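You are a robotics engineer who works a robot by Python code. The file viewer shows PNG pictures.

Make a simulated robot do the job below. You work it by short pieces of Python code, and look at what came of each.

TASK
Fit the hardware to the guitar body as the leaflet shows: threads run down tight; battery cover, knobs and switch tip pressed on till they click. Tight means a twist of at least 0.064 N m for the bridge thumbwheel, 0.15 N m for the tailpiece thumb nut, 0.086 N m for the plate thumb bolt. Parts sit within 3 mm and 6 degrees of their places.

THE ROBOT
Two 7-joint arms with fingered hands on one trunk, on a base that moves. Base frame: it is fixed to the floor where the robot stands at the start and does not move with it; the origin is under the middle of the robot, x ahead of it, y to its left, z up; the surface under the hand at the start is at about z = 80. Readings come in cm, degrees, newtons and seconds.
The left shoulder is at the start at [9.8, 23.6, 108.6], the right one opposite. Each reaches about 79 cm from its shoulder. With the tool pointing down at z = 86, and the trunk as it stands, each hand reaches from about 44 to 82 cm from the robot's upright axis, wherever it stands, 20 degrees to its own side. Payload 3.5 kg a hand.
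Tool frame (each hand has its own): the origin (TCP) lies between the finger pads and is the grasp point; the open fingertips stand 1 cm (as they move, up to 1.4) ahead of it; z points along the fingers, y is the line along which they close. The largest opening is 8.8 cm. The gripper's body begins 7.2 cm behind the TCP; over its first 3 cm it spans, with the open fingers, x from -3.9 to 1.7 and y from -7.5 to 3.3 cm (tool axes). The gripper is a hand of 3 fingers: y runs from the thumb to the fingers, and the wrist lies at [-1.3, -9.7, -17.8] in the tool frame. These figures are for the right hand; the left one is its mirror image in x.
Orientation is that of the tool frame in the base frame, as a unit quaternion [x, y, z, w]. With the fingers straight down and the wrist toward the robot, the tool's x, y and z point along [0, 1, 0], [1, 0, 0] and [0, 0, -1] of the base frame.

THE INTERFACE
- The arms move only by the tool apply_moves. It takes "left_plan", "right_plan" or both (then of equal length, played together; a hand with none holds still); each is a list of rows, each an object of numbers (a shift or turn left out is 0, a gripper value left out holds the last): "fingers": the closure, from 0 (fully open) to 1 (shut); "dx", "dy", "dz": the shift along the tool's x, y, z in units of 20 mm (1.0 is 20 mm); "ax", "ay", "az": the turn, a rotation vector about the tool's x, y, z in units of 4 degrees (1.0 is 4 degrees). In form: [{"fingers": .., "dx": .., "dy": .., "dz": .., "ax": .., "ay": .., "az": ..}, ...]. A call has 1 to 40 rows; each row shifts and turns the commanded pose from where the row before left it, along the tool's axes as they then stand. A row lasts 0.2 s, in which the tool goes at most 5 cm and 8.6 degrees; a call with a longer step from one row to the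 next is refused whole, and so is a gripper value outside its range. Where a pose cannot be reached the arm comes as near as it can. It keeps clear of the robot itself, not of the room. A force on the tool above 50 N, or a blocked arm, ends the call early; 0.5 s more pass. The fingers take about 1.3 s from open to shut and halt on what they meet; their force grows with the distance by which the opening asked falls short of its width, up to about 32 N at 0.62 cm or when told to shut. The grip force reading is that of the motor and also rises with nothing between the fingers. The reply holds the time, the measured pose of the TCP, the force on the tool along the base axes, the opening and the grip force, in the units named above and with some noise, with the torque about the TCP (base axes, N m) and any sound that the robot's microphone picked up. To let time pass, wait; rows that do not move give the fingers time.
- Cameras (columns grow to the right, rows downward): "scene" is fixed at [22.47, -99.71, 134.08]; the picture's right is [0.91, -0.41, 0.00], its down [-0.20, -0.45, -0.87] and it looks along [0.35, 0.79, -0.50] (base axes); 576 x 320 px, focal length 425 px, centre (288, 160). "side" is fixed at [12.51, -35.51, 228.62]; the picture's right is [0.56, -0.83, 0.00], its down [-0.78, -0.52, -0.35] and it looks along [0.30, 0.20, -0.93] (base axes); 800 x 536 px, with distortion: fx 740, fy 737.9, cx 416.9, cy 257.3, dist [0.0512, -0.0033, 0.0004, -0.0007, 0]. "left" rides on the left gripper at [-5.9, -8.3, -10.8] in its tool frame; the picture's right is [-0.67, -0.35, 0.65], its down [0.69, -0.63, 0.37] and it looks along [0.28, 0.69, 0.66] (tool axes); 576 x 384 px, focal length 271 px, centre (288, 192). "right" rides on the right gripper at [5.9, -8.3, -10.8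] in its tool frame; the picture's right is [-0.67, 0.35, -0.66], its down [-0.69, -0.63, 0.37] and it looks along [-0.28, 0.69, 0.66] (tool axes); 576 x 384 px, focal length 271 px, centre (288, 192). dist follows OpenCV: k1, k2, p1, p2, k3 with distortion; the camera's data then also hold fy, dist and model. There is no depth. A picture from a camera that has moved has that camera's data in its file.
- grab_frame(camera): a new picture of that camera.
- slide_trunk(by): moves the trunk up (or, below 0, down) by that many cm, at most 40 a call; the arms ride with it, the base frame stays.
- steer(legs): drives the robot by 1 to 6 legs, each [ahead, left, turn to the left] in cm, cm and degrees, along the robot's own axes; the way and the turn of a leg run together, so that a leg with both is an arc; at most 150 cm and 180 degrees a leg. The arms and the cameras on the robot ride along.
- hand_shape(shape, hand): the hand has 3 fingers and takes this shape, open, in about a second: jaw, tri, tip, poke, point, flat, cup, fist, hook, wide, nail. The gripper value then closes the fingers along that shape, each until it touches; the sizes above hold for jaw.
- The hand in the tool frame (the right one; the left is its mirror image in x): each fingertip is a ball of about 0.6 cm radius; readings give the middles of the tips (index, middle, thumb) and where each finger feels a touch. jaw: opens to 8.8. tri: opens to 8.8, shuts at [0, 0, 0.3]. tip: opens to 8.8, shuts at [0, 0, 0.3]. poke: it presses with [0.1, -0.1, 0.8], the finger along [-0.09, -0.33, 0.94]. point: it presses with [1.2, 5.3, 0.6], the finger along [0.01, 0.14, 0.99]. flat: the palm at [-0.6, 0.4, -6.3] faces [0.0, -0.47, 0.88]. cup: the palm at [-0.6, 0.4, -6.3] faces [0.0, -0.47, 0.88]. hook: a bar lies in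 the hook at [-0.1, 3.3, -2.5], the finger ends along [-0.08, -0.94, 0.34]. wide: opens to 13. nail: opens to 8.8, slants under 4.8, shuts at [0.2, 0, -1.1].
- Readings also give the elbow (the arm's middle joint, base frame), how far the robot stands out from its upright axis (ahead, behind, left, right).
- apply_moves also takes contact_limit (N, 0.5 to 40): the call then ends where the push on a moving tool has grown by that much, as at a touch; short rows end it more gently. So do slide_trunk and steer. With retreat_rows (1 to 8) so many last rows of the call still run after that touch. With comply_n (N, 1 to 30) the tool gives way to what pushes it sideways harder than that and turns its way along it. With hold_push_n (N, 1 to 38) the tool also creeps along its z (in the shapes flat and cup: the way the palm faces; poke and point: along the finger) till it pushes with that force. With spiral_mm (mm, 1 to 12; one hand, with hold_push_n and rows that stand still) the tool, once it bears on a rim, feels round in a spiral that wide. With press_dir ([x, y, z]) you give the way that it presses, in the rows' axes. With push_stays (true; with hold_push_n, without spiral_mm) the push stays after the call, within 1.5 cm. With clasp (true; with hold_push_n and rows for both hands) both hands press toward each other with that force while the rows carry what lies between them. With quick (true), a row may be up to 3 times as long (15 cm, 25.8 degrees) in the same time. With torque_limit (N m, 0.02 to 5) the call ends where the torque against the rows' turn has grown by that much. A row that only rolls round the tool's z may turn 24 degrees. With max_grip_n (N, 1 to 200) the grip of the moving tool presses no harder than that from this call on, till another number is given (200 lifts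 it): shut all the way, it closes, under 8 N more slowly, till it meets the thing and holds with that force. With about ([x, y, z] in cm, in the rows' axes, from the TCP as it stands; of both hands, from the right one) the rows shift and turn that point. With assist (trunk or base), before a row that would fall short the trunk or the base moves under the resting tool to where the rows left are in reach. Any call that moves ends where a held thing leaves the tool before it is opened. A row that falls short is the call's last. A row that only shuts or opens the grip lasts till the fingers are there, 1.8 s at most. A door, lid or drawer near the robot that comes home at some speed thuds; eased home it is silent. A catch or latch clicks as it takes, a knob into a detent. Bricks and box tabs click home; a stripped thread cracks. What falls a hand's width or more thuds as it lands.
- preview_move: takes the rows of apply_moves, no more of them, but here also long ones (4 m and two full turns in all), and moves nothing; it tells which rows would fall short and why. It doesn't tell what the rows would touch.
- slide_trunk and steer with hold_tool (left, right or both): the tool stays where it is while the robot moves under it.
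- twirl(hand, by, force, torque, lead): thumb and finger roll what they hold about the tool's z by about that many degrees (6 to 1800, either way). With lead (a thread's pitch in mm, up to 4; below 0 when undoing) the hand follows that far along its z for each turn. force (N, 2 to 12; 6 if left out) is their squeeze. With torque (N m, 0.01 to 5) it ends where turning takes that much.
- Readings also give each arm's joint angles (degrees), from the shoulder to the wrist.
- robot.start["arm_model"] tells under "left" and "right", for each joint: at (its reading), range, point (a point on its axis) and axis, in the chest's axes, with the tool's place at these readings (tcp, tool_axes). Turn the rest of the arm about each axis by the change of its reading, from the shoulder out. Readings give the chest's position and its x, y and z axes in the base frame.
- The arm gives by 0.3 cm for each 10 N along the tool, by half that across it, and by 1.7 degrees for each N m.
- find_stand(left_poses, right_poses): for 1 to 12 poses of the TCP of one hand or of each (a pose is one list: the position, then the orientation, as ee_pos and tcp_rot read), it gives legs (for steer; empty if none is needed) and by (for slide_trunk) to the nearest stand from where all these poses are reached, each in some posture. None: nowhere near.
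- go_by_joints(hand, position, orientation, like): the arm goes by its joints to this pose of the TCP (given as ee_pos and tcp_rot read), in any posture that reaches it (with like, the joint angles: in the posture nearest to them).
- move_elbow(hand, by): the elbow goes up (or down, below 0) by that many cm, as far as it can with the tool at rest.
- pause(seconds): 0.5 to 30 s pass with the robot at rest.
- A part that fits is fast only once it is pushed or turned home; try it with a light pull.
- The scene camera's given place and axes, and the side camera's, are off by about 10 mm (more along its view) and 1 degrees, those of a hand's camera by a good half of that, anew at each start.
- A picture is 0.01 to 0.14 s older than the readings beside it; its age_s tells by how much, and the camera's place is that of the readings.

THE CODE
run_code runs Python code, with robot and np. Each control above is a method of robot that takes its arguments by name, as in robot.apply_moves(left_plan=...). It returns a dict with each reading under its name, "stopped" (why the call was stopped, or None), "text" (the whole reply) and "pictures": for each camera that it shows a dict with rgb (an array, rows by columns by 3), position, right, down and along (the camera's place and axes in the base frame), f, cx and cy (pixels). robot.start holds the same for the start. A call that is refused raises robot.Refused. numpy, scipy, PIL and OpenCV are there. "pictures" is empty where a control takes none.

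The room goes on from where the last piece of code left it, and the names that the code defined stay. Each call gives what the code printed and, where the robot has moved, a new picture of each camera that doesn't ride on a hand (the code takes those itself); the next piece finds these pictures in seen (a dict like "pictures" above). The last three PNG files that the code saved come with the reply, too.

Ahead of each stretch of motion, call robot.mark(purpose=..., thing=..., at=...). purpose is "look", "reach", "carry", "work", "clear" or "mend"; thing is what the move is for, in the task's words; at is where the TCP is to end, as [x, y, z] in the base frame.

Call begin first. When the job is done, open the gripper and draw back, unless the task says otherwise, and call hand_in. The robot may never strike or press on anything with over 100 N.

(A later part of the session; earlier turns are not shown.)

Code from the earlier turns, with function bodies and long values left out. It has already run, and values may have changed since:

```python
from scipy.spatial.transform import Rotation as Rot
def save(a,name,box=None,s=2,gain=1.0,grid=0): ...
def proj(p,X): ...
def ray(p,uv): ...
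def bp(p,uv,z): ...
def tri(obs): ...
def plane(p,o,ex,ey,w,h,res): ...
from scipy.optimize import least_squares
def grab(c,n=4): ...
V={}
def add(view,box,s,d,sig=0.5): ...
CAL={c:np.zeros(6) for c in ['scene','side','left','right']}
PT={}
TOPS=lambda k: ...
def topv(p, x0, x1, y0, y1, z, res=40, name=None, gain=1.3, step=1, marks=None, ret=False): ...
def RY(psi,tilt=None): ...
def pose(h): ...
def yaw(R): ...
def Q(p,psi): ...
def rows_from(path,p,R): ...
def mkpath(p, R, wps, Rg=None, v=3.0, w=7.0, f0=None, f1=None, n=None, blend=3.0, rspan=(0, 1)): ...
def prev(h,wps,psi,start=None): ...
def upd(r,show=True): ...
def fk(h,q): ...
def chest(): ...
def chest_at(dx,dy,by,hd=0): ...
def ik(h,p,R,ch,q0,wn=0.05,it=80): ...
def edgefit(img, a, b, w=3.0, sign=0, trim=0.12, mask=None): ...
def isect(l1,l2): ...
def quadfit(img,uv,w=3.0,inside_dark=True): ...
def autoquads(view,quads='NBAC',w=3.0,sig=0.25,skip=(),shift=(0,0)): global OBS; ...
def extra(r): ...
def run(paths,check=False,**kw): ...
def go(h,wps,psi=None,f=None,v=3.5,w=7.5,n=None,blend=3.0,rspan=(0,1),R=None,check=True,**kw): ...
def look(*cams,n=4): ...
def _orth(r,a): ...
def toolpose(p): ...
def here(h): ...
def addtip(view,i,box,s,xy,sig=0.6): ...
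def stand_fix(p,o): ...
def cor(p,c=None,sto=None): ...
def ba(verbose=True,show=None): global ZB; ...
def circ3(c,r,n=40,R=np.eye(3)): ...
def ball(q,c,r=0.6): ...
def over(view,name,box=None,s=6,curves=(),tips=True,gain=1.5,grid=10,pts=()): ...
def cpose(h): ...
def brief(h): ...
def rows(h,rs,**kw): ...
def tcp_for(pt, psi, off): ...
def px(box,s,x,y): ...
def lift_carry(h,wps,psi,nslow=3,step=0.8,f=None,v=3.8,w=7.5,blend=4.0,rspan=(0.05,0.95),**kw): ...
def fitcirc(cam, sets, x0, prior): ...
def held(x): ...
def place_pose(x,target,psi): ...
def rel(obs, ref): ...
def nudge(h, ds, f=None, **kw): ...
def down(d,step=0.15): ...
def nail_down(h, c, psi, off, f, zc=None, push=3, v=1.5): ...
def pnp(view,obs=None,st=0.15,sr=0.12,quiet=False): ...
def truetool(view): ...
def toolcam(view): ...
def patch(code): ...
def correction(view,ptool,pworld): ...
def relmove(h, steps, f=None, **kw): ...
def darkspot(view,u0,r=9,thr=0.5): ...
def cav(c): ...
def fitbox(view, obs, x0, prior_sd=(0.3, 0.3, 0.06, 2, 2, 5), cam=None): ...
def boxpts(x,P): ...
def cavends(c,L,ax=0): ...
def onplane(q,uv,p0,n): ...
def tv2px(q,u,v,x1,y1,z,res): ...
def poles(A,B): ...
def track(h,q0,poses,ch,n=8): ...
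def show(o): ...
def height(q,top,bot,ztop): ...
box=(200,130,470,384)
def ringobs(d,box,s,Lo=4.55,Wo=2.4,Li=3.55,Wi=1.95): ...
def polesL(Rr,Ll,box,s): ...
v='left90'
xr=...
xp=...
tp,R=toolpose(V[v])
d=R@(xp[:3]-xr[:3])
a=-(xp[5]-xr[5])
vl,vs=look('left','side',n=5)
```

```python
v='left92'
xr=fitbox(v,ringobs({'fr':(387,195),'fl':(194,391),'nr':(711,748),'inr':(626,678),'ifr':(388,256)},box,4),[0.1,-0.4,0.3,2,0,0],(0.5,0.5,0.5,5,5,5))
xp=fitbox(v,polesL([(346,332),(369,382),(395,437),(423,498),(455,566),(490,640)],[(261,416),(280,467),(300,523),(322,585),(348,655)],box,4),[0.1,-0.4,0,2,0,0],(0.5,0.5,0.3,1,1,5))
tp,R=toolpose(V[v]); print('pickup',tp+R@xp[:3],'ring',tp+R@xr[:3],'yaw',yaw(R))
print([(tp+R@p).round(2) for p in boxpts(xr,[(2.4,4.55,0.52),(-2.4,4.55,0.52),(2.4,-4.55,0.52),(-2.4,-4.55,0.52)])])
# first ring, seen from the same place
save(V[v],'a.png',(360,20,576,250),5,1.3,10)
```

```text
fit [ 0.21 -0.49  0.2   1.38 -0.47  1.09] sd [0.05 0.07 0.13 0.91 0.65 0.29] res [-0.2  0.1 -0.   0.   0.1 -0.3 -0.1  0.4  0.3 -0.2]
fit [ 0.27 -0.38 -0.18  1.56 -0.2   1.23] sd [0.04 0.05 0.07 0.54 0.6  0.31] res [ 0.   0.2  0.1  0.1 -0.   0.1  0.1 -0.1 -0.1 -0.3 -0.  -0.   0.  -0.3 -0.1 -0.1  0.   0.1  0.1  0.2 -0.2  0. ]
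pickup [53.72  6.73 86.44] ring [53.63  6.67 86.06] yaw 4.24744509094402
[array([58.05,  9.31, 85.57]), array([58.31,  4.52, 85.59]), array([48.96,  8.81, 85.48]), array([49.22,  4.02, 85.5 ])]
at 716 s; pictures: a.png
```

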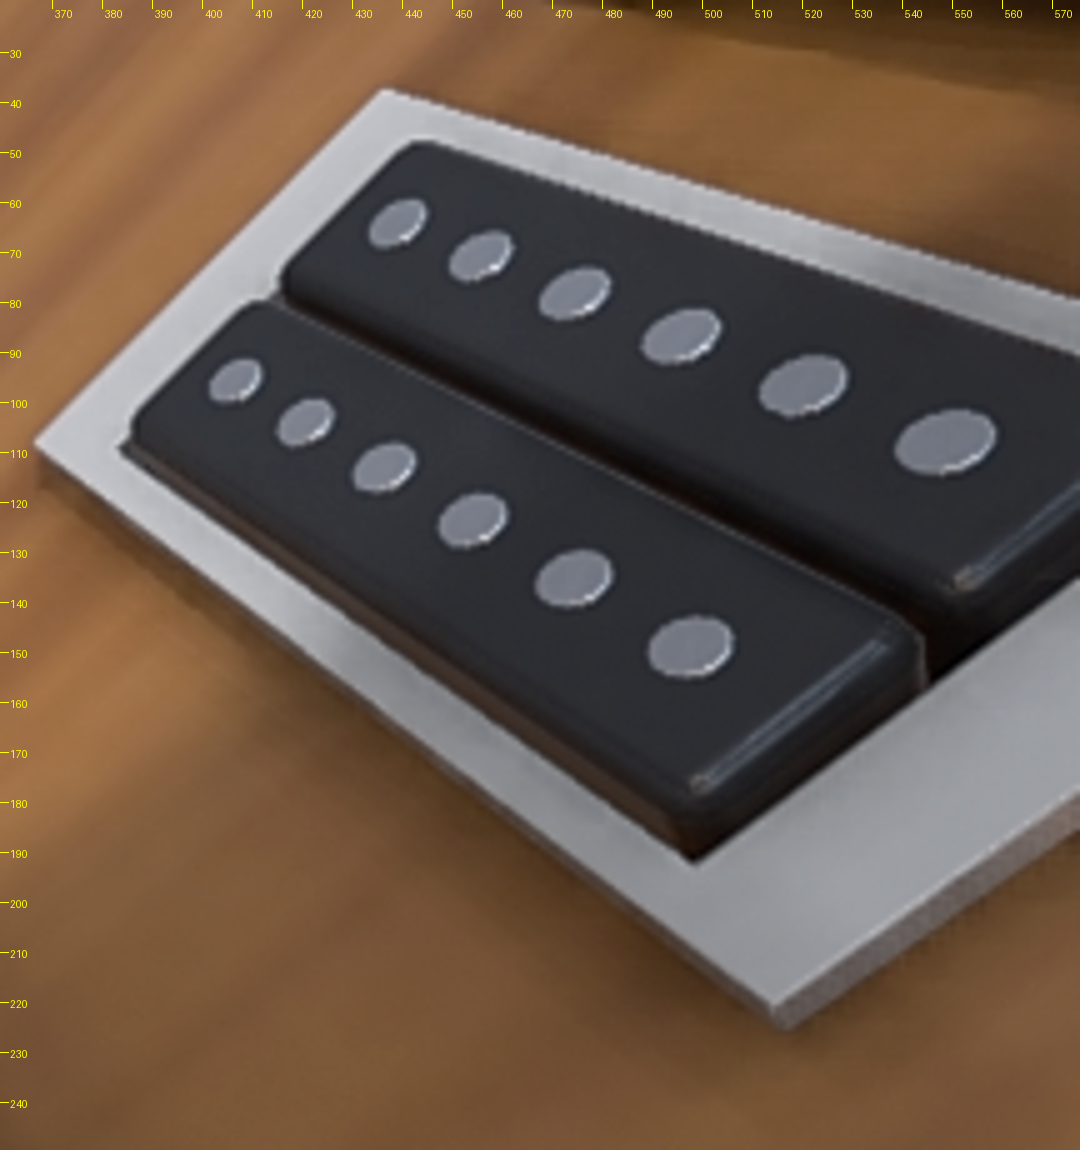

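```python
t=tcp_for([57.63,25.85,0],15.5,[0.12,-0.05,0])
robot.mark(purpose='reach',thing='battery',at=[t[0],t[1],82.7])
p,R=here('left')
path=[(p+[0,0,0.8],R,None),(p+[0,0,2.0],R,None)]+mkpath(p+[0,0,2.0],R,[(p[0],p[1],90.0),(t[0],t[1],89.0),(t[0],t[1],84.3)],RY(15.5),v=3.5,f1=0.69,blend=3)
r=run({'left':path},True)
vl=look('left',n=5); over(vl,'a.png',(200,130,470,384),4,gain=1.6)
```

```text
left t=720.4 pos [57.67 25.62 84.27] (read [57.63, 25.63, 84.24] ) yaw 15.6 tilt [-0.1 -0.2] F [-0.1, 0.5, 0.8] T [0.03, 0.02, -0.01] w 3.97 grip 0.1 tips [[-0.51, 2.59, 0.46], [0.97, 2.52, 0.37], [-0.02, -2.7, 0.35]] q [49, 100, -26, 119, 88, -77, 84] el [23.0, 40.0, 104.0]
  >> left joints allow a turn about the tool's z of: [110.0, -60.0]
views ['left93']
at 720 s; pictures: scene, side, a.png
```

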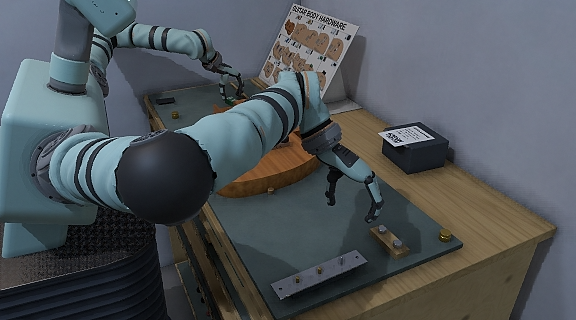

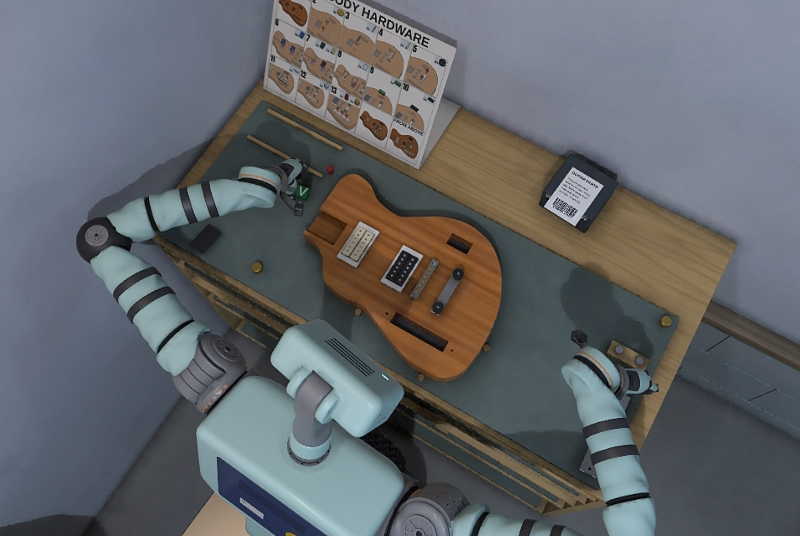

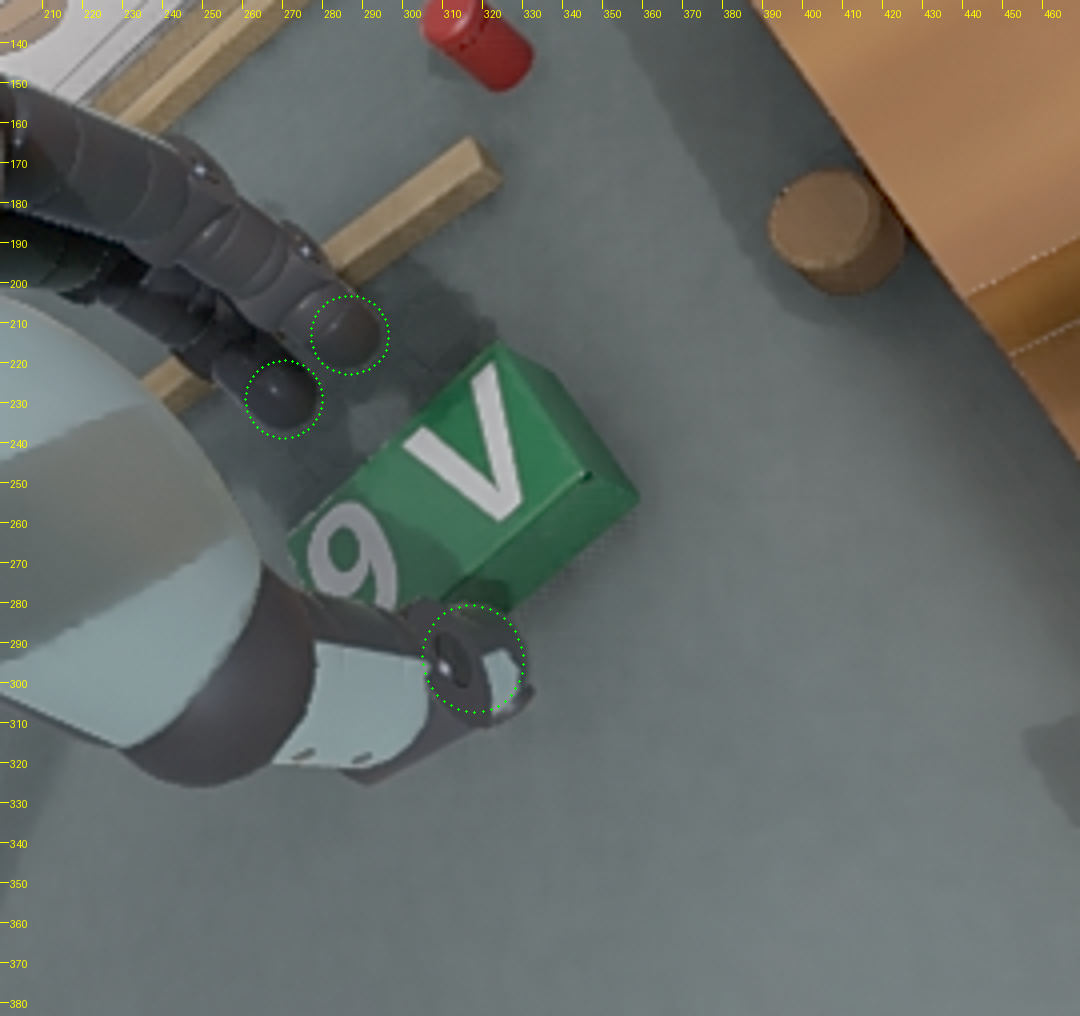

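```python
v='left93'; tc=toolcam(v); zt=84.27-81.25
b1=bp(tc,px(box,4,640,496),zt); b2=bp(tc,px(box,4,556,374),zt); b3=bp(tc,px(box,4,515,610),zt); print('bottom',b1,b2,b3)
for h in (1.5,1.6,1.7):
    print(h,[bp(tc,px(box,4,*u),zt-h).round(2) for u in [(588,476),(498,340),(286,540)]])
```

```text
bottom [-2.14 -1.16  3.02] [-2.15  1.28  3.02] [ 0.4  -1.27  3.02]
1.5 [array([-2.13, -1.23,  1.52]), array([-2.12,  1.39,  1.52]), array([2.69, 1.38, 1.52])]
1.6 [array([-2.16, -1.29,  1.42]), array([-2.15,  1.32,  1.42]), array([2.62, 1.3 , 1.42])]
1.7 [array([-2.19, -1.34,  1.32]), array([-2.18,  1.24,  1.32]), array([2.55, 1.23, 1.32])]
at 720 s; pictures: none, as the robot has not moved
```

```python
p,R=here('left'); d=R@np.array([0.1,0.05,1.52])
r=relmove('left',[((d[0],d[1],d[2]*0.35),0),((0,0,d[2]*0.4),0),((0,0,d[2]*0.25),0)])
r=rows('left',[dict(fingers=1.0),{},{}],max_grip_n=8)
vl=look('left',n=5); over(vl,'a.png',(240,170,380,330),6,gain=1.6,tips=False)
mA,hA,l1,l2=cav('A'); print(mA,hA,l1,l2)
print(prev('left',[(57.6,25.7,90),(65.45,-10.8,90),(65.45,-10.8,86.4)],[15,3,3])['text'])
```

```text
left t=721.4 pos [57.7  25.79 82.73] (read [57.74, 25.77, 82.6] ) yaw 15.7 tilt [-0.  -0.2] F [0.4, -0.7, 0.1] T [-0.01, -0.03, -0.03] w 3.97 grip 0.1 tips [[-0.51, 2.59, 0.46], [0.97, 2.52, 0.37], [-0.02, -2.7, 0.35]] q [47, 99, -27, 119, 86, -76, 84] el [24.0, 40.0, 103.0]
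  >> left joints allow a turn about the tool's z of: [120.0, -60.0]
left t=722.9 pos [57.77 25.66 82.75] (read [57.86, 25.83, 82.78] ) yaw 15.6 tilt [ 0.  -0.2] F [-0.5, -0.5, -0.8] T [-0.02, -0.01, 0.0] w 1.84 grip 8.0 tips [[-0.46, 1.53, 0.39], [0.94, 1.65, 0.28], [-0.04, -1.72, 0.28]] q [47, 99, -27, 119, 86, -76, 84] el [24.0, 40.0, 103.0]
  >> left_mean force: [0.31, 0.03, 0.01]
  >> left_touch: [[-0.49, 1.14, 0.38], [0.9, 1.19, 0.25], [0.0, -1.39, 0.37]]
  >> right_mean force: [0.06, 0.11, 0.0]
  >> left joints allow a turn about the tool's z of: [120.0, -60.0]
views ['left94']
[ 65.45 -10.7   85.46] 2.9669951647839694 2.7139839349154706 4.926832929713992
every row is in reach
left fingertips at the last pose, as now bent (base frame): [[66.8, -11.3, 86.0], [66.8, -9.9, 86.1], [63.4, -11.0, 86.1]]
at 723 s; pictures: scene, side, a.png
```

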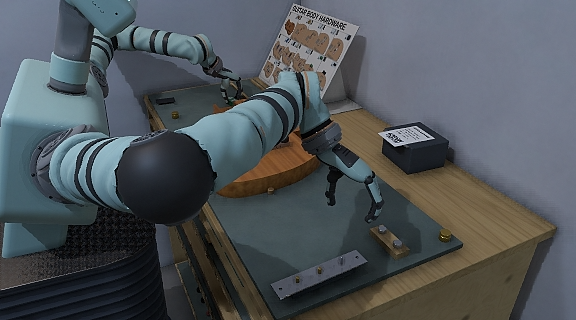

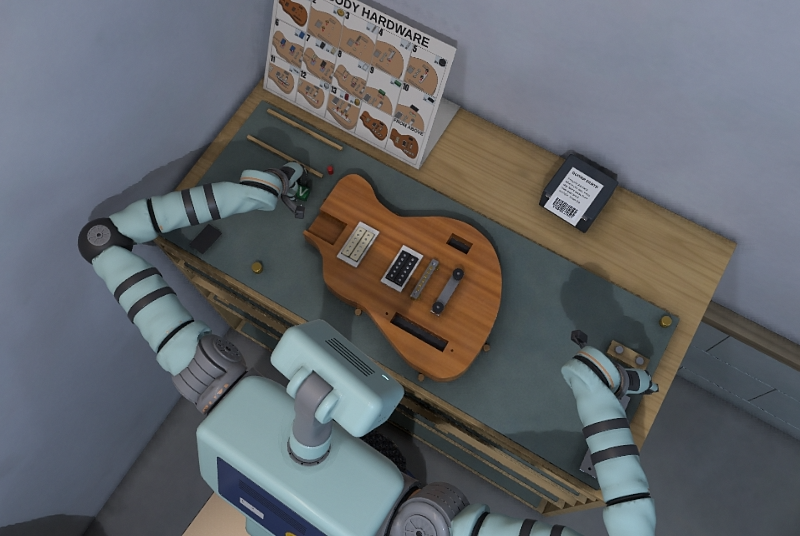

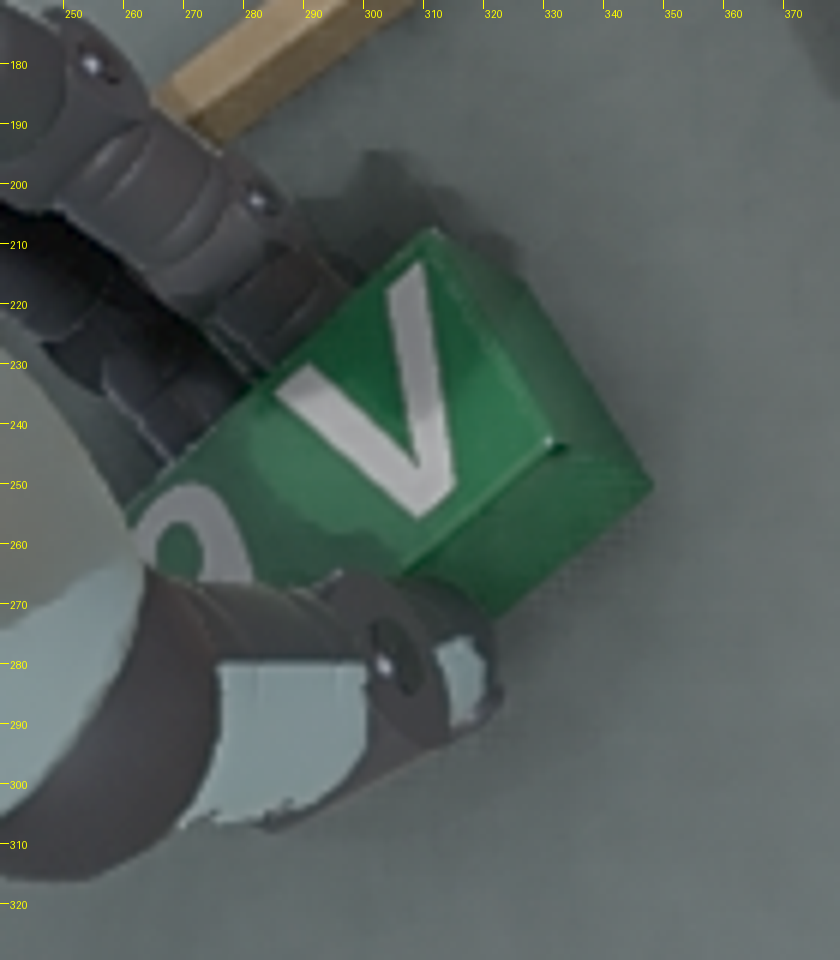

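```python
t=tcp_for([mA[0],mA[1],0],3.0,[0.12,-0.08,0])
robot.mark(purpose='carry',thing='battery',at=[t[0],t[1],86.45])
r=lift_carry('left',[90.5,(t[0],t[1],90.5),(t[0],t[1],87.4)],3.0,nslow=2,v=3.8,blend=3)
vl=look('left',n=5); over(vl,'a.png',(240,170,380,330),6,gain=1.7,tips=False); save(V[vl],'b.png',None,2,1.4)
```

```text
left t=727.4 pos [ 65.35 -10.77  87.3 ] (read [65.39, -10.74, 87.43] ) yaw 2.8 tilt [-0.2 -0.1] F [-0.2, -0.3, 0.0] T [-0.01, 0.02, -0.03] w 1.85 grip 8.5 tips [[-0.48, 1.51, 0.44], [0.9, 1.58, 0.23], [-0.06, -1.78, 0.32]] q [98, 37, -54, 95, 89, -120, 113] el [46.0, 16.0, 98.0]
  >> left_touch: [[-0.48, 1.16, 0.36], [0.9, 1.24, 0.32], [-0.12, -1.37, 0.28]]
  >> left joints allow a turn about the tool's z of: [140.0, -80.0]
views ['left95']
at 727 s; pictures: scene, side, a.png, b.png
```

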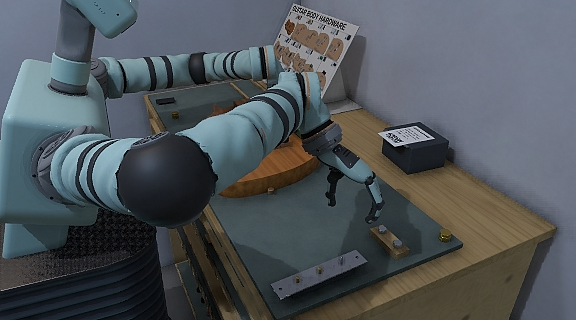

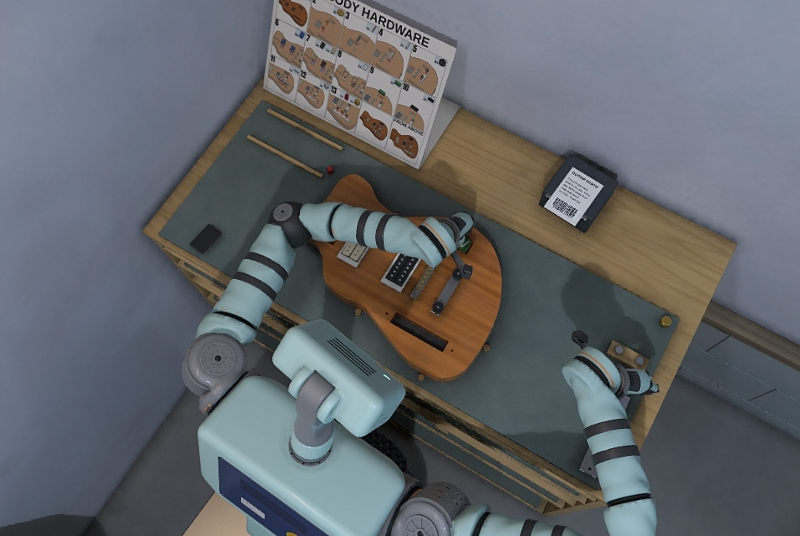

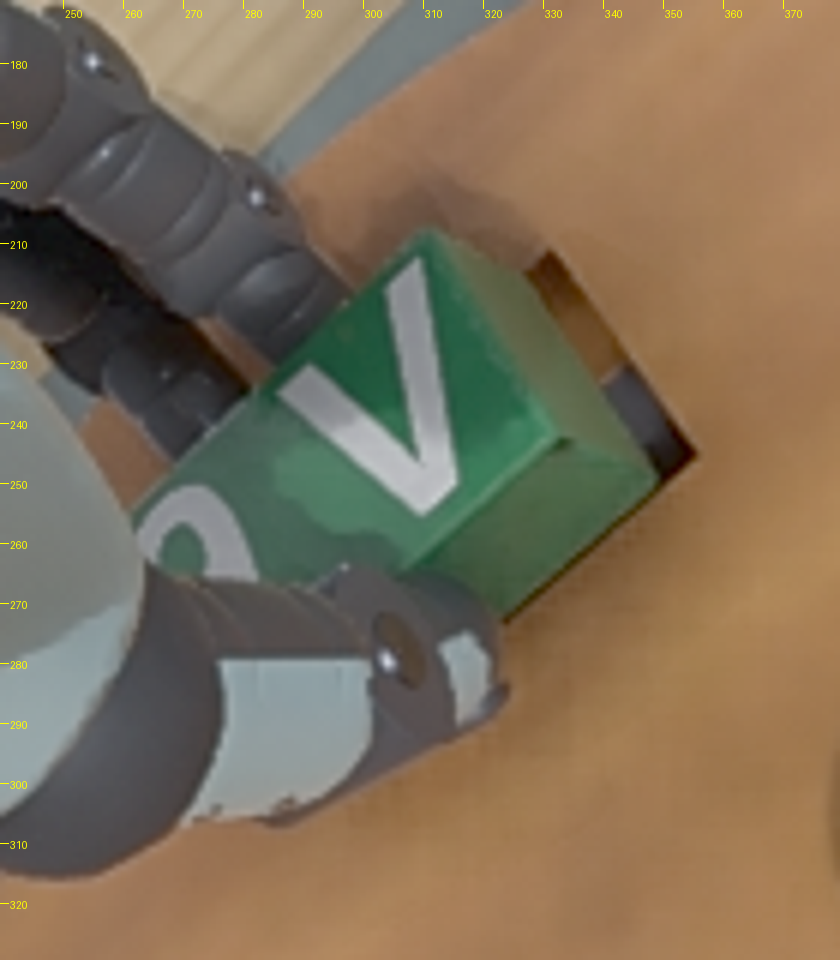

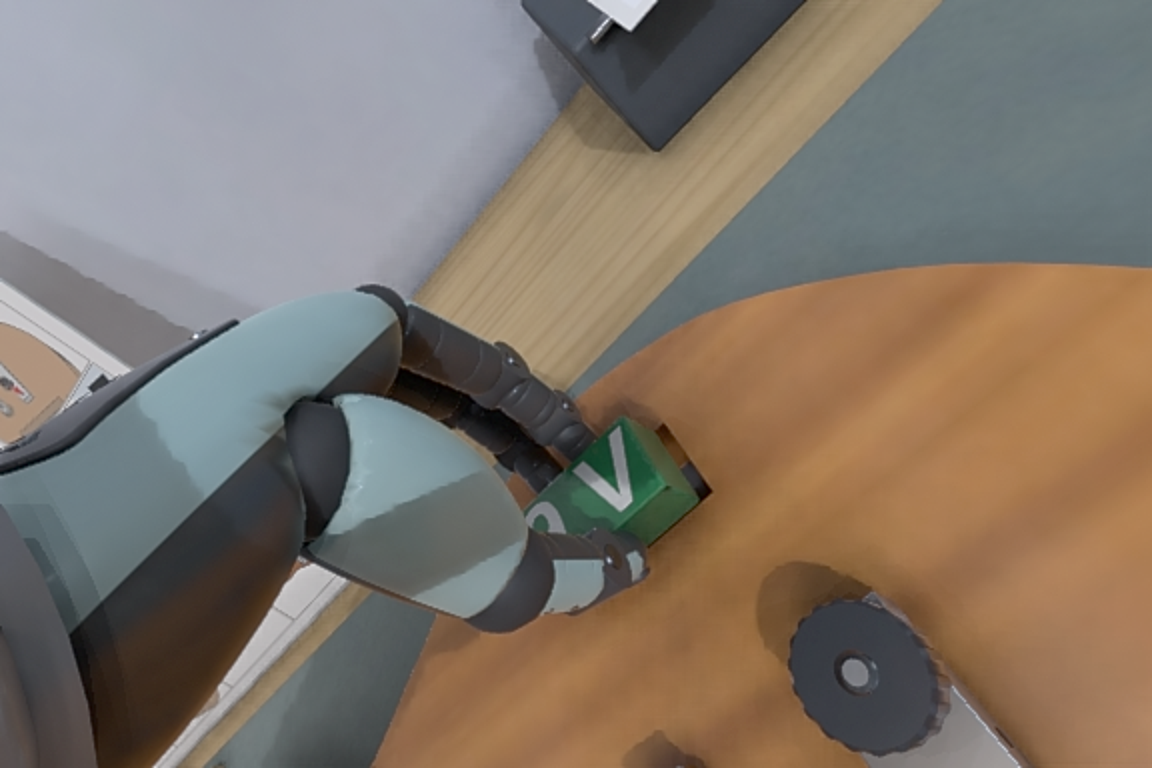

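```python
def linedist(cam,A,B,u):
    a,b=proj(cam,[A,B]); d=(b-a)/np.linalg.norm(b-a); return (u-a)[0]*d[1]-(u-a)[1]*d[0]
def fitbox2(view,obs,edges,x0,prior_sd=(0.3,0.3,0.06,2,2,5),cam=None):
    cam=cam or toolcam(view); P=np.array([o[0] for o in obs],float); U=np.array([o[1] for o in obs]); x0=np.array(x0,float)
    def f(x):
        R=Rot.from_rotvec(np.radians(x[3:])).as_matrix()
        e=[linedist(cam,x[:3]+R@np.array(a,float),x[:3]+R@np.array(b,float),u)/0.5 for a,b,u in edges]
        return np.r_[(proj(cam,x[:3]+P@R.T)-U).ravel()/0.5,e,(x-x0)/prior_sd]
    s=least_squares(f,x0); print('fit',s.x,'sd',np.sqrt(np.diag(np.linalg.inv(s.jac.T@s.jac))),'res',(s.fun[:-6]*0.5).round(1))
    return s.x
def pnp2(view,obs,edges=(),st=0.2,sr=0.15):
    p=V[view]; p.pop('dv',None); g=lambda k:PT[k] if isinstance(k,str) else np.array(k,float)
    X=np.array([g(k) for k,u in obs]); U=np.array([u for k,u in obs])
    def f(x):
        c=cor(p,CAL[p['cam']]+x)
        return np.r_[((proj(c,X)-U)/0.5).ravel(),[linedist(c,g(a),g(b),u)/0.5 for a,b,u in edges],x[:3]/st,x[3:]/sr]
    s=least_squares(f,np.zeros(6),loss='soft_l1',f_scale=2); p['dv']=s.x
    M=np.stack([p['right'],p['down'],p['along']],1); print(view,'pnp shift',M@s.x[:3],'rot',s.x[3:],'res',(s.fun[:-6]*0.5).round(1))
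v='left95'; box=(240,170,380,330); L,W,H=2.375,1.275,1.6; P6=lambda *u:px(box,6,*u)
x=fitbox2(v,[((-L,W,0),P6(430,225)),((-L,-W,0),P6(564,440)),((-L,-W,H),P6(661,481)),((-L,W,H),P6(526,273))],
  [((-L,W,0),(L,W,0),P6(135,510)),((-L,-W,H),(L,-W,H),P6(502,619))],[0.12,-0.08,-0.13,0,0,0],(0.3,0.3,0.08,2,2,5))
pnp2(v,[('Afr',P6(550,247)),('Anr',P6(699,454)),('tft',px((0,0),2,855,673))],[('Anr','Anl',P6(506,624))])
w=cavends('A',L,1)
P=boxpts(x,[(L,0,H),(-L,0,H)]); d,a=correction(v,P,w)
P=boxpts(x,[(L,0,0),(-L,0,0)]); correction(v,P,w)
```

```text
fit [ 0.12 -0.16 -0.11 -1.18 -0.77  0.55] sd [0.02 0.05 0.06 0.69 0.66 0.49] res [-0.2 -0.1 -0.1  0.   0.3 -0.   0.1  0.4  0.1  0.1]
left95 pnp shift [-0.07  0.07  0.12] rot [-0.05 -0.09  0.01] res [ 0.3  0.6 -0.7  0.1  0.4 -0.1  0.8]
now [[65.05, -8.21, 85.91], [65.24, -12.95, 85.98]] want [[65.33, -8.33, 85.46], [65.57, -13.08, 85.46]] shift [ 0.3  -0.12  0.  ] turn 0.62
now [[65.02, -8.19, 87.51], [65.22, -12.93, 87.58]] want [[65.33, -8.33, 85.46], [65.57, -13.08, 85.46]] shift [ 0.33 -0.14  0.  ] turn 0.62
at 727 s; pictures: none, as the robot has not moved
```

```python
r=relmove('left',[((0.2,-0.08,-0.1),0.4),((0.1,-0.04,-0.2),0.2)])
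vl=look('left',n=5); over(vl,'a.png',(240,170,380,330),6,gain=1.7,tips=False)
```

```text
left t=728.2 pos [ 65.71 -10.76  87.09] (read [65.63, -10.76, 87.26] ) yaw 3.3 tilt [-0.3  0. ] F [0.7, -0.4, -0.4] T [0.0, -0.03, 0.0] w 1.85 grip 8.0 tips [[-0.48, 1.51, 0.44], [0.9, 1.58, 0.23], [-0.06, -1.78, 0.32]] q [98, 36, -55, 94, 89, -119, 113] el [46.0, 16.0, 97.0]
  >> left_touch: [[-0.48, 1.18, 0.41], [0.9, 1.23, 0.27], [-0.1, -1.43, 0.3]]
  >> left joints allow a turn about the tool's z of: [140.0, -70.0]
views ['left96']
at 728 s; pictures: scene, side, a.png
```

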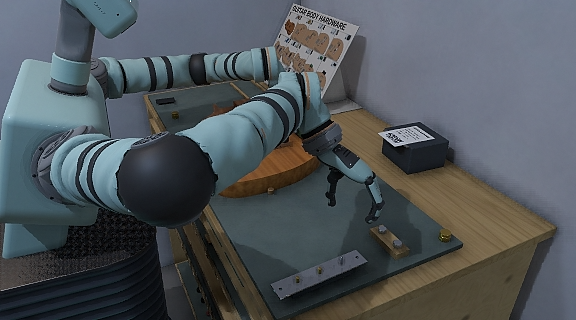

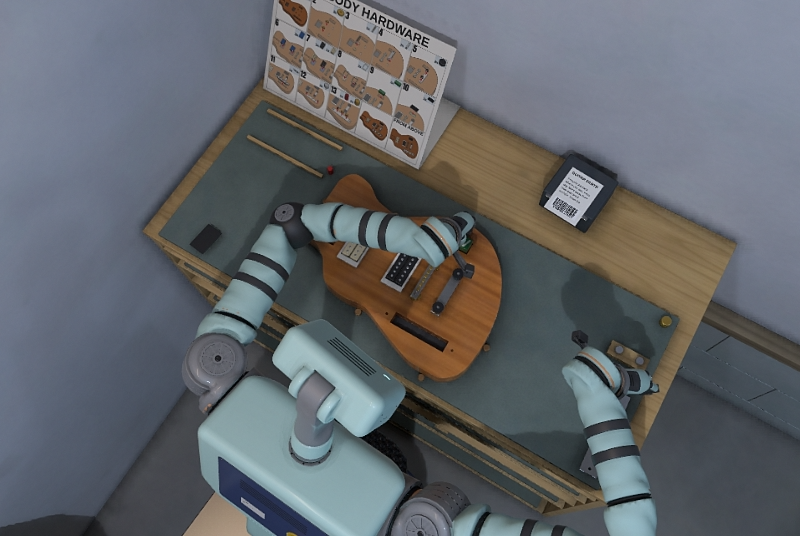

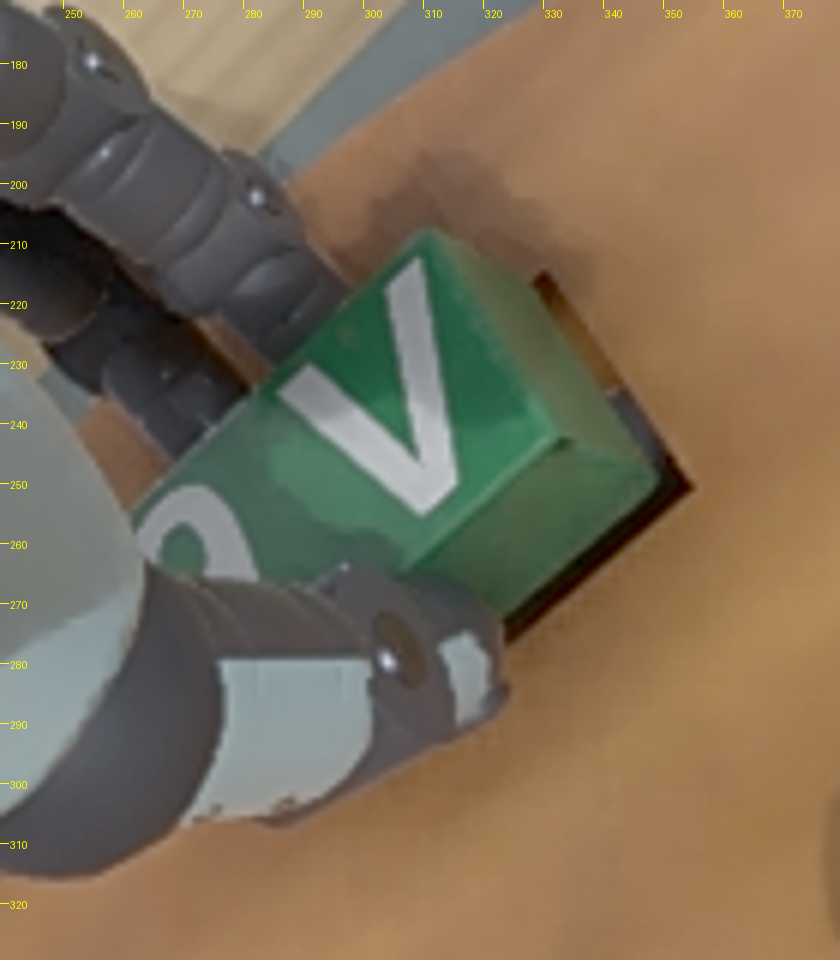

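```python
v='left96'
pnp2(v,[('Afr',P6(545,268)),('Anr',P6(696,487))],[('Anr','Anl',P6(508,643))])
P=boxpts(x,[(L,0,H),(-L,0,H)]); d,a=correction(v,P,w)
d=np.clip(d,-0.12,0.12)
r=relmove('left',[((d[0],d[1],-0.05),np.clip(a,-0.6,0.6))]+[((0,0,-0.12),0)]*6,contact_limit=2.5)
vl=look('left',n=5); over(vl,'a.png',(240,170,380,330),6,gain=1.7,tips=False)
```

```text
left96 pnp shift [ 0.03  0.08 -0.11] rot [-0.01  0.01  0.01] res [ 0.3  0.2 -0.3 -0.2 -0.1]
now [[65.47, -8.22, 85.46], [65.7, -12.96, 85.52]] want [[65.33, -8.33, 85.46], [65.57, -13.08, 85.46]] shift [-0.14 -0.11  0.  ] turn 0.22
left t=730.4 pos [ 65.51 -10.83  86.49] (read [65.54, -10.91, 86.44] ) yaw 3.4 tilt [-0.2  0.1] F [2.0, -0.1, 0.1] T [-0.01, -0.05, 0.04] w 1.9 grip 8.3 tips [[-0.55, 1.6, 0.46], [0.9, 1.58, 0.23], [-0.06, -1.78, 0.32]] q [97, 36, -55, 94, 88, -119, 113] el [46.0, 16.0, 97.0]
  >> left_touch: [[-0.66, 1.21, 0.43], [0.89, 1.13, 0.33], [-0.1, -1.39, 0.31]]
  >> left joints allow a turn about the tool's z of: [140.0, -70.0]
  >> stopped in row 7 (left hand): the force on the tool changed by as much as was asked; the commanded pose now lies on the row's line, as far along as the tool got
views ['left97']
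at 730 s; pictures: scene, side, a.png
```

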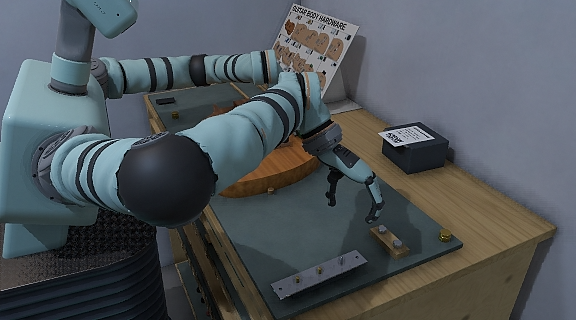

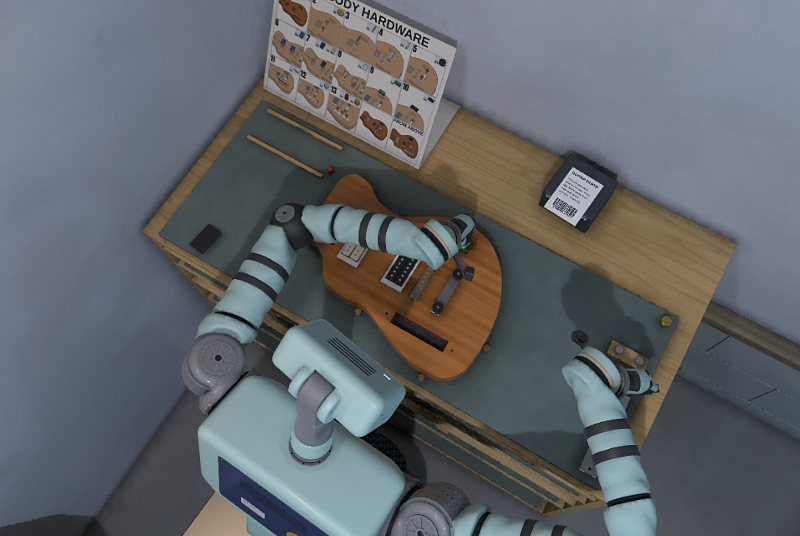

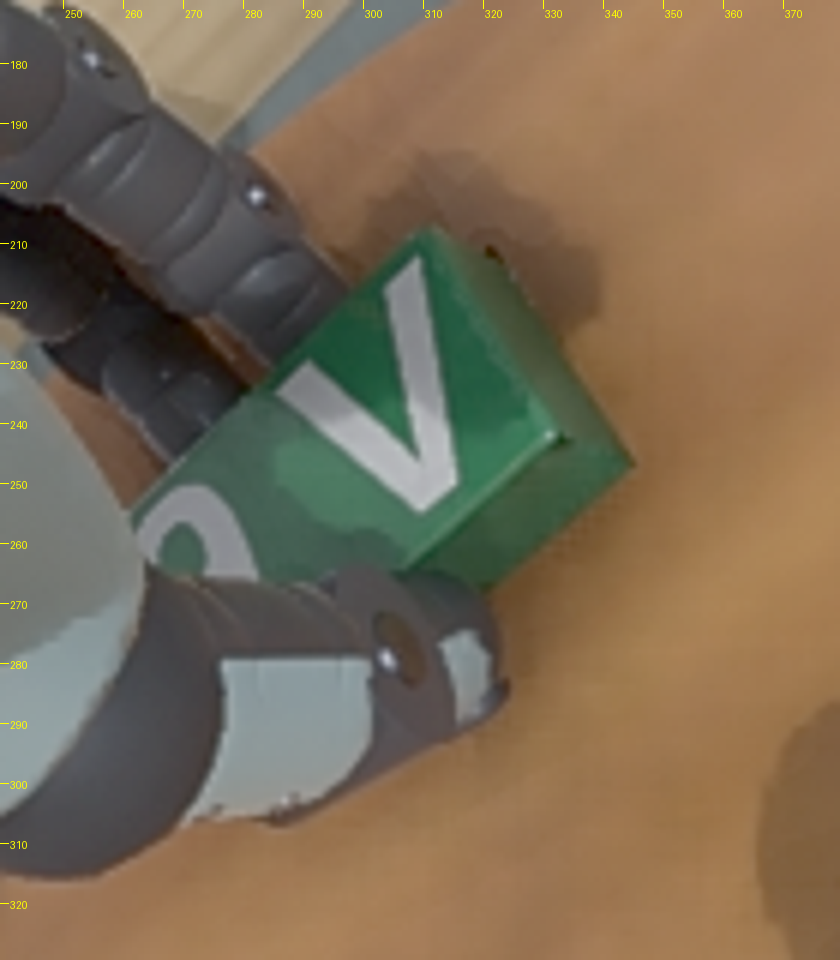

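```python
r=rows('left',[dict(fingers=0.7),{},{}])
vl,vs=look('left','side',n=6); over(vl,'a.png',(240,170,380,330),6,gain=1.7,tips=False)
topv(V[vs],32,45,18,42,82.0,res=45,name='b.png',gain=2.2)
```

```text
left t=732.1 pos [ 65.49 -10.85  86.51] (read [65.5, -10.92, 86.46] ) yaw 3.4 tilt [-0.3  0.1] F [-0.4, -0.2, 0.1] T [0.01, 0.01, -0.03] w 3.84 grip 0.1 tips [[-0.53, 2.63, 0.35], [1.0, 2.61, 0.32], [0.03, -2.57, 0.2]] q [97, 36, -55, 94, 88, -119, 113] el [46.0, 16.0, 97.0]
  >> left_mean force: [0.32, 0.16, 0.26]
  >> right_mean force: [0.19, -0.26, -0.22]
  >> left joints allow a turn about the tool's z of: [140.0, -70.0]
views ['left98', 'side98']
at 732 s; pictures: scene, side, a.png, b.png
```

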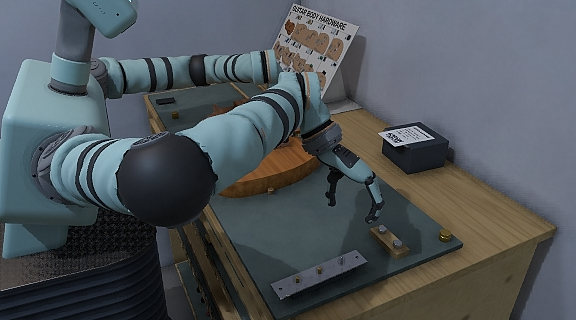

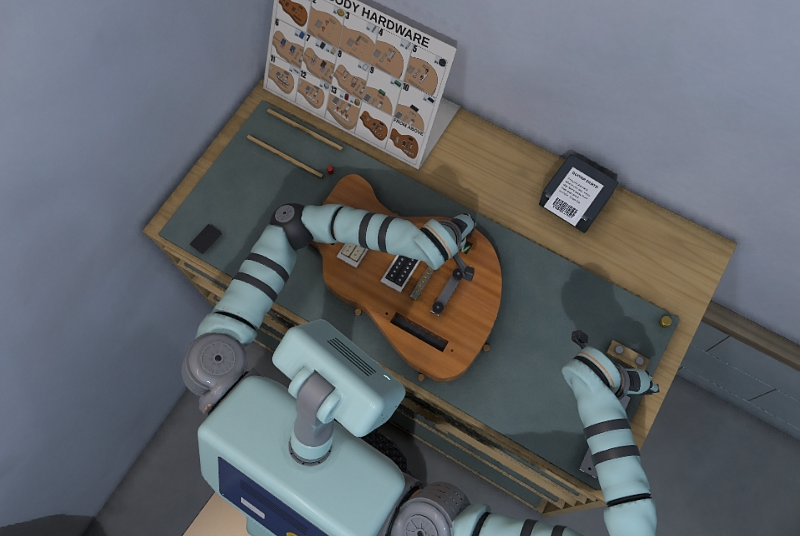

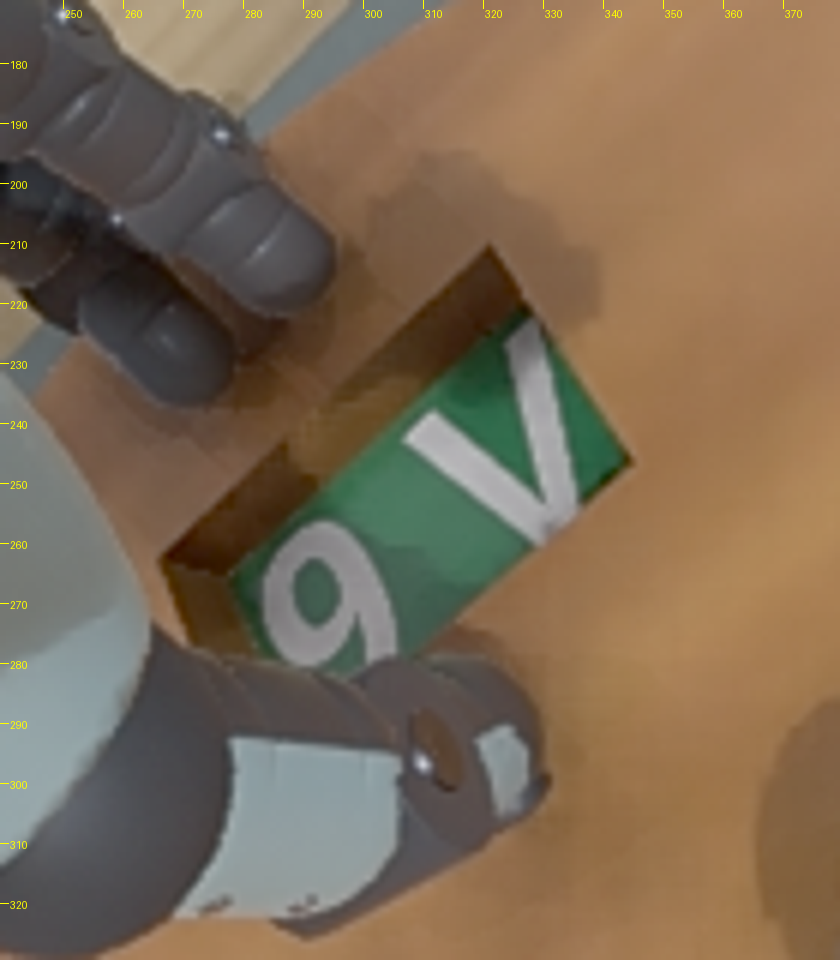

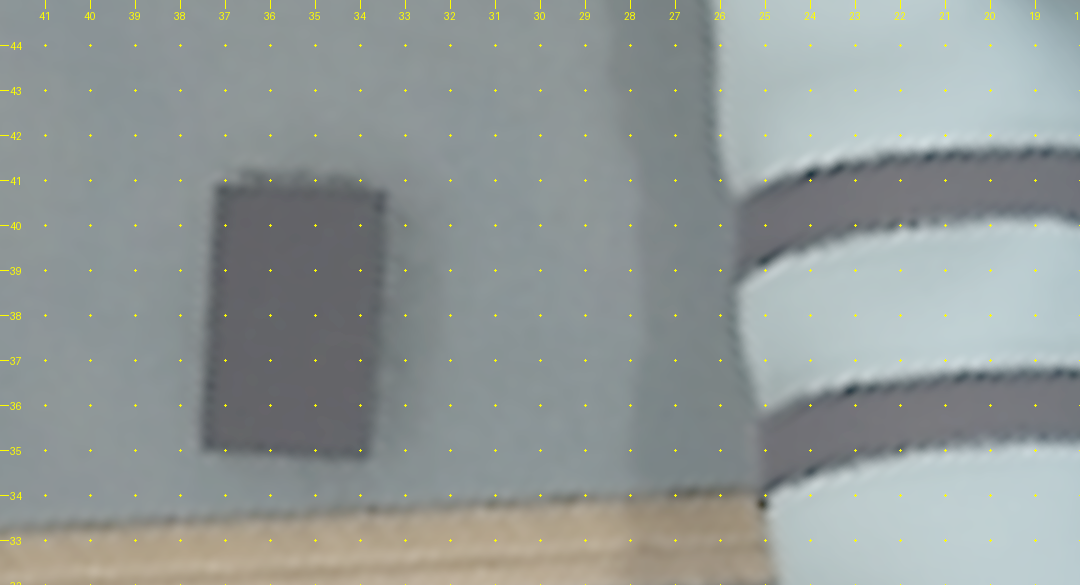

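```python
v='left98'
pnp2(v,[('Afr',P6(490,242)),('Anr',P6(636,462)),('Afl',P6(158,560))])
q=cor(V[v]); exA=np.array([np.cos(np.radians(hA)),np.sin(np.radians(hA)),0])
for u in [(229,574),(380,441),(526,308)]: print(onplane(q,P6(*u),mA+exA*1.275,exA))
save(V['right76'],'a.png',(180,0,310,55),8,2.2,10)
save(V['scene80'],'b.png',(145,90,195,125),20,2.2,10)
c=np.array([37.85,35.4,82.0])
for k in V:
    if k.startswith(('left','right')):
        q=cor(V[k]); dd=c-q['position']
        if dd@q['along']>3:
            u=proj(q,c)[0]
            if 5<u[0]<570 and 5<u[1]<380: print(k,u.round(),np.linalg.norm(dd).round())
```

```text
left98 pnp shift [ 0.05  0.02 -0.15] rot [0.01 0.02 0.03] res [ 0.4  0.3 -0.2 -0.1 -0.1 -0.2]
[66.6  -8.32 84.53]
[ 66.72 -10.6   84.45]
[ 66.83 -12.7   84.44]
right67 [382.  23.] 81.0
right68 [387.  18.] 81.0
right76 [263.   6.] 42.0
at 732 s; pictures: a.png, b.png
```

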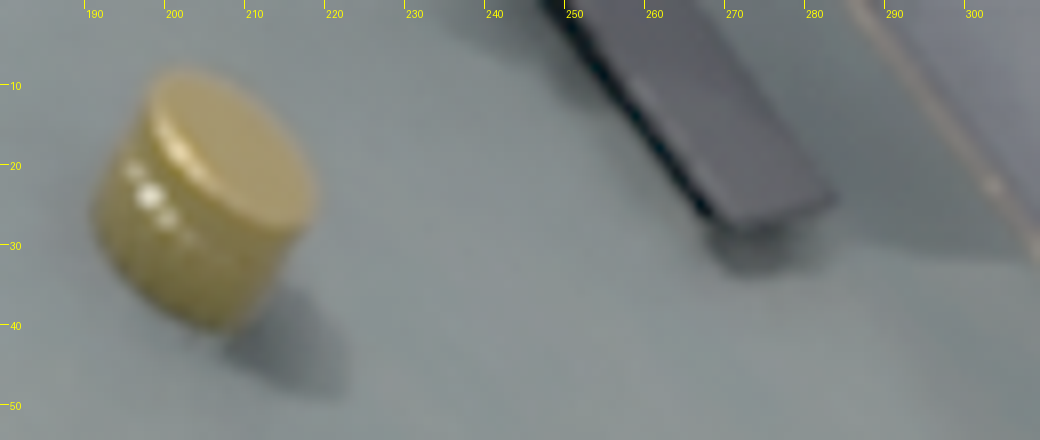

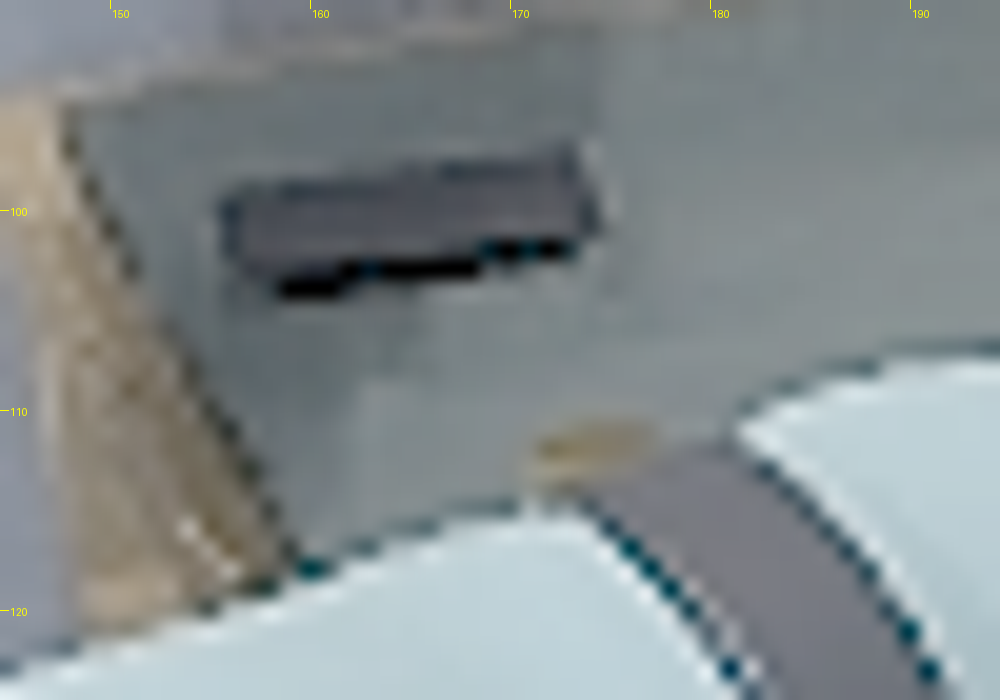

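```python
qs=cor(V['side98']); q76=cor(V['right76'])
for nm,a,b in [('fr',(387,191),(738,224)),('fl',(216,185),(838,200))]:
    print(nm,*tri([(qs,tv2px(qs,*a,45,42,82.0,45)),(q76,px((180,0),8,*b))]))
for z in (82.1,82.3):
    print(z,[bp(qs,tv2px(qs,*a,45,42,82.0,45),z).round(2).tolist() for a in [(387,191),(216,185),(201,450),(369,459)]])
q80=cor(V['side80']); 
topv(V['side80'],34,44,17,27,82.9,res=80,name='a.png',gain=1.5)
print(chest()[0])
for psi,psi2 in [(-3,-87),(87,3),(-93,3)]:
    print(psi,prev('left',[(65.5,-10.8,91),(50,15,91),(37.9,35.5,90),(37.9,35.5,82.4),(37.9,35.5,90),(50,15,91),(65.45,-10.7,91),(65.45,-10.7,86.4)],[3,(3+psi)/2,psi,psi,psi,(psi+psi2)/2,psi2,psi2])['text'])
```

```text
fr [40.75 33.34 82.14] [array([ 0. , -0.1]), array([-0.1, -0.1])]
fl [40.88 37.17 82.06] [array([ 0., -0.]), array([-0., -0.])]
82.1 [[40.74, 33.35, 82.1], [40.87, 37.15, 82.1], [34.98, 37.48, 82.1], [34.78, 33.75, 82.1]]
82.3 [[40.7, 33.26, 82.3], [40.83, 37.05, 82.3], [34.95, 37.38, 82.3], [34.75, 33.66, 82.3]]
[ 10.69 -13.21  99.72]
-3 every row is in reach
left fingertips at the last pose, as now bent (base frame): [[65.2, -13.4, 86.0], [66.7, -13.3, 86.0], [65.4, -8.2, 86.2]]
87 every row is in reach
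left fingertips at the last pose, as now bent (base frame): [[68.1, -11.1, 86.0], [68.0, -9.6, 86.0], [62.9, -10.9, 86.2]]
-93 left hand would fall short: row 3, 4, 5, 6 (row 3: joint 5 at its end (1 is at the shoulder); short by 6.0 cm and 12.0 degrees; another posture of the arm reaches the last pose; with assist the robot looks for a place from which the rows are in reach)
left fingertips at the last pose, as now bent (base frame): [[68.1, -11.1, 86.0], [68.0, -9.6, 86.0], [62.9, -10.9, 86.2]]
at 732 s; pictures: scene, side, a.png
```

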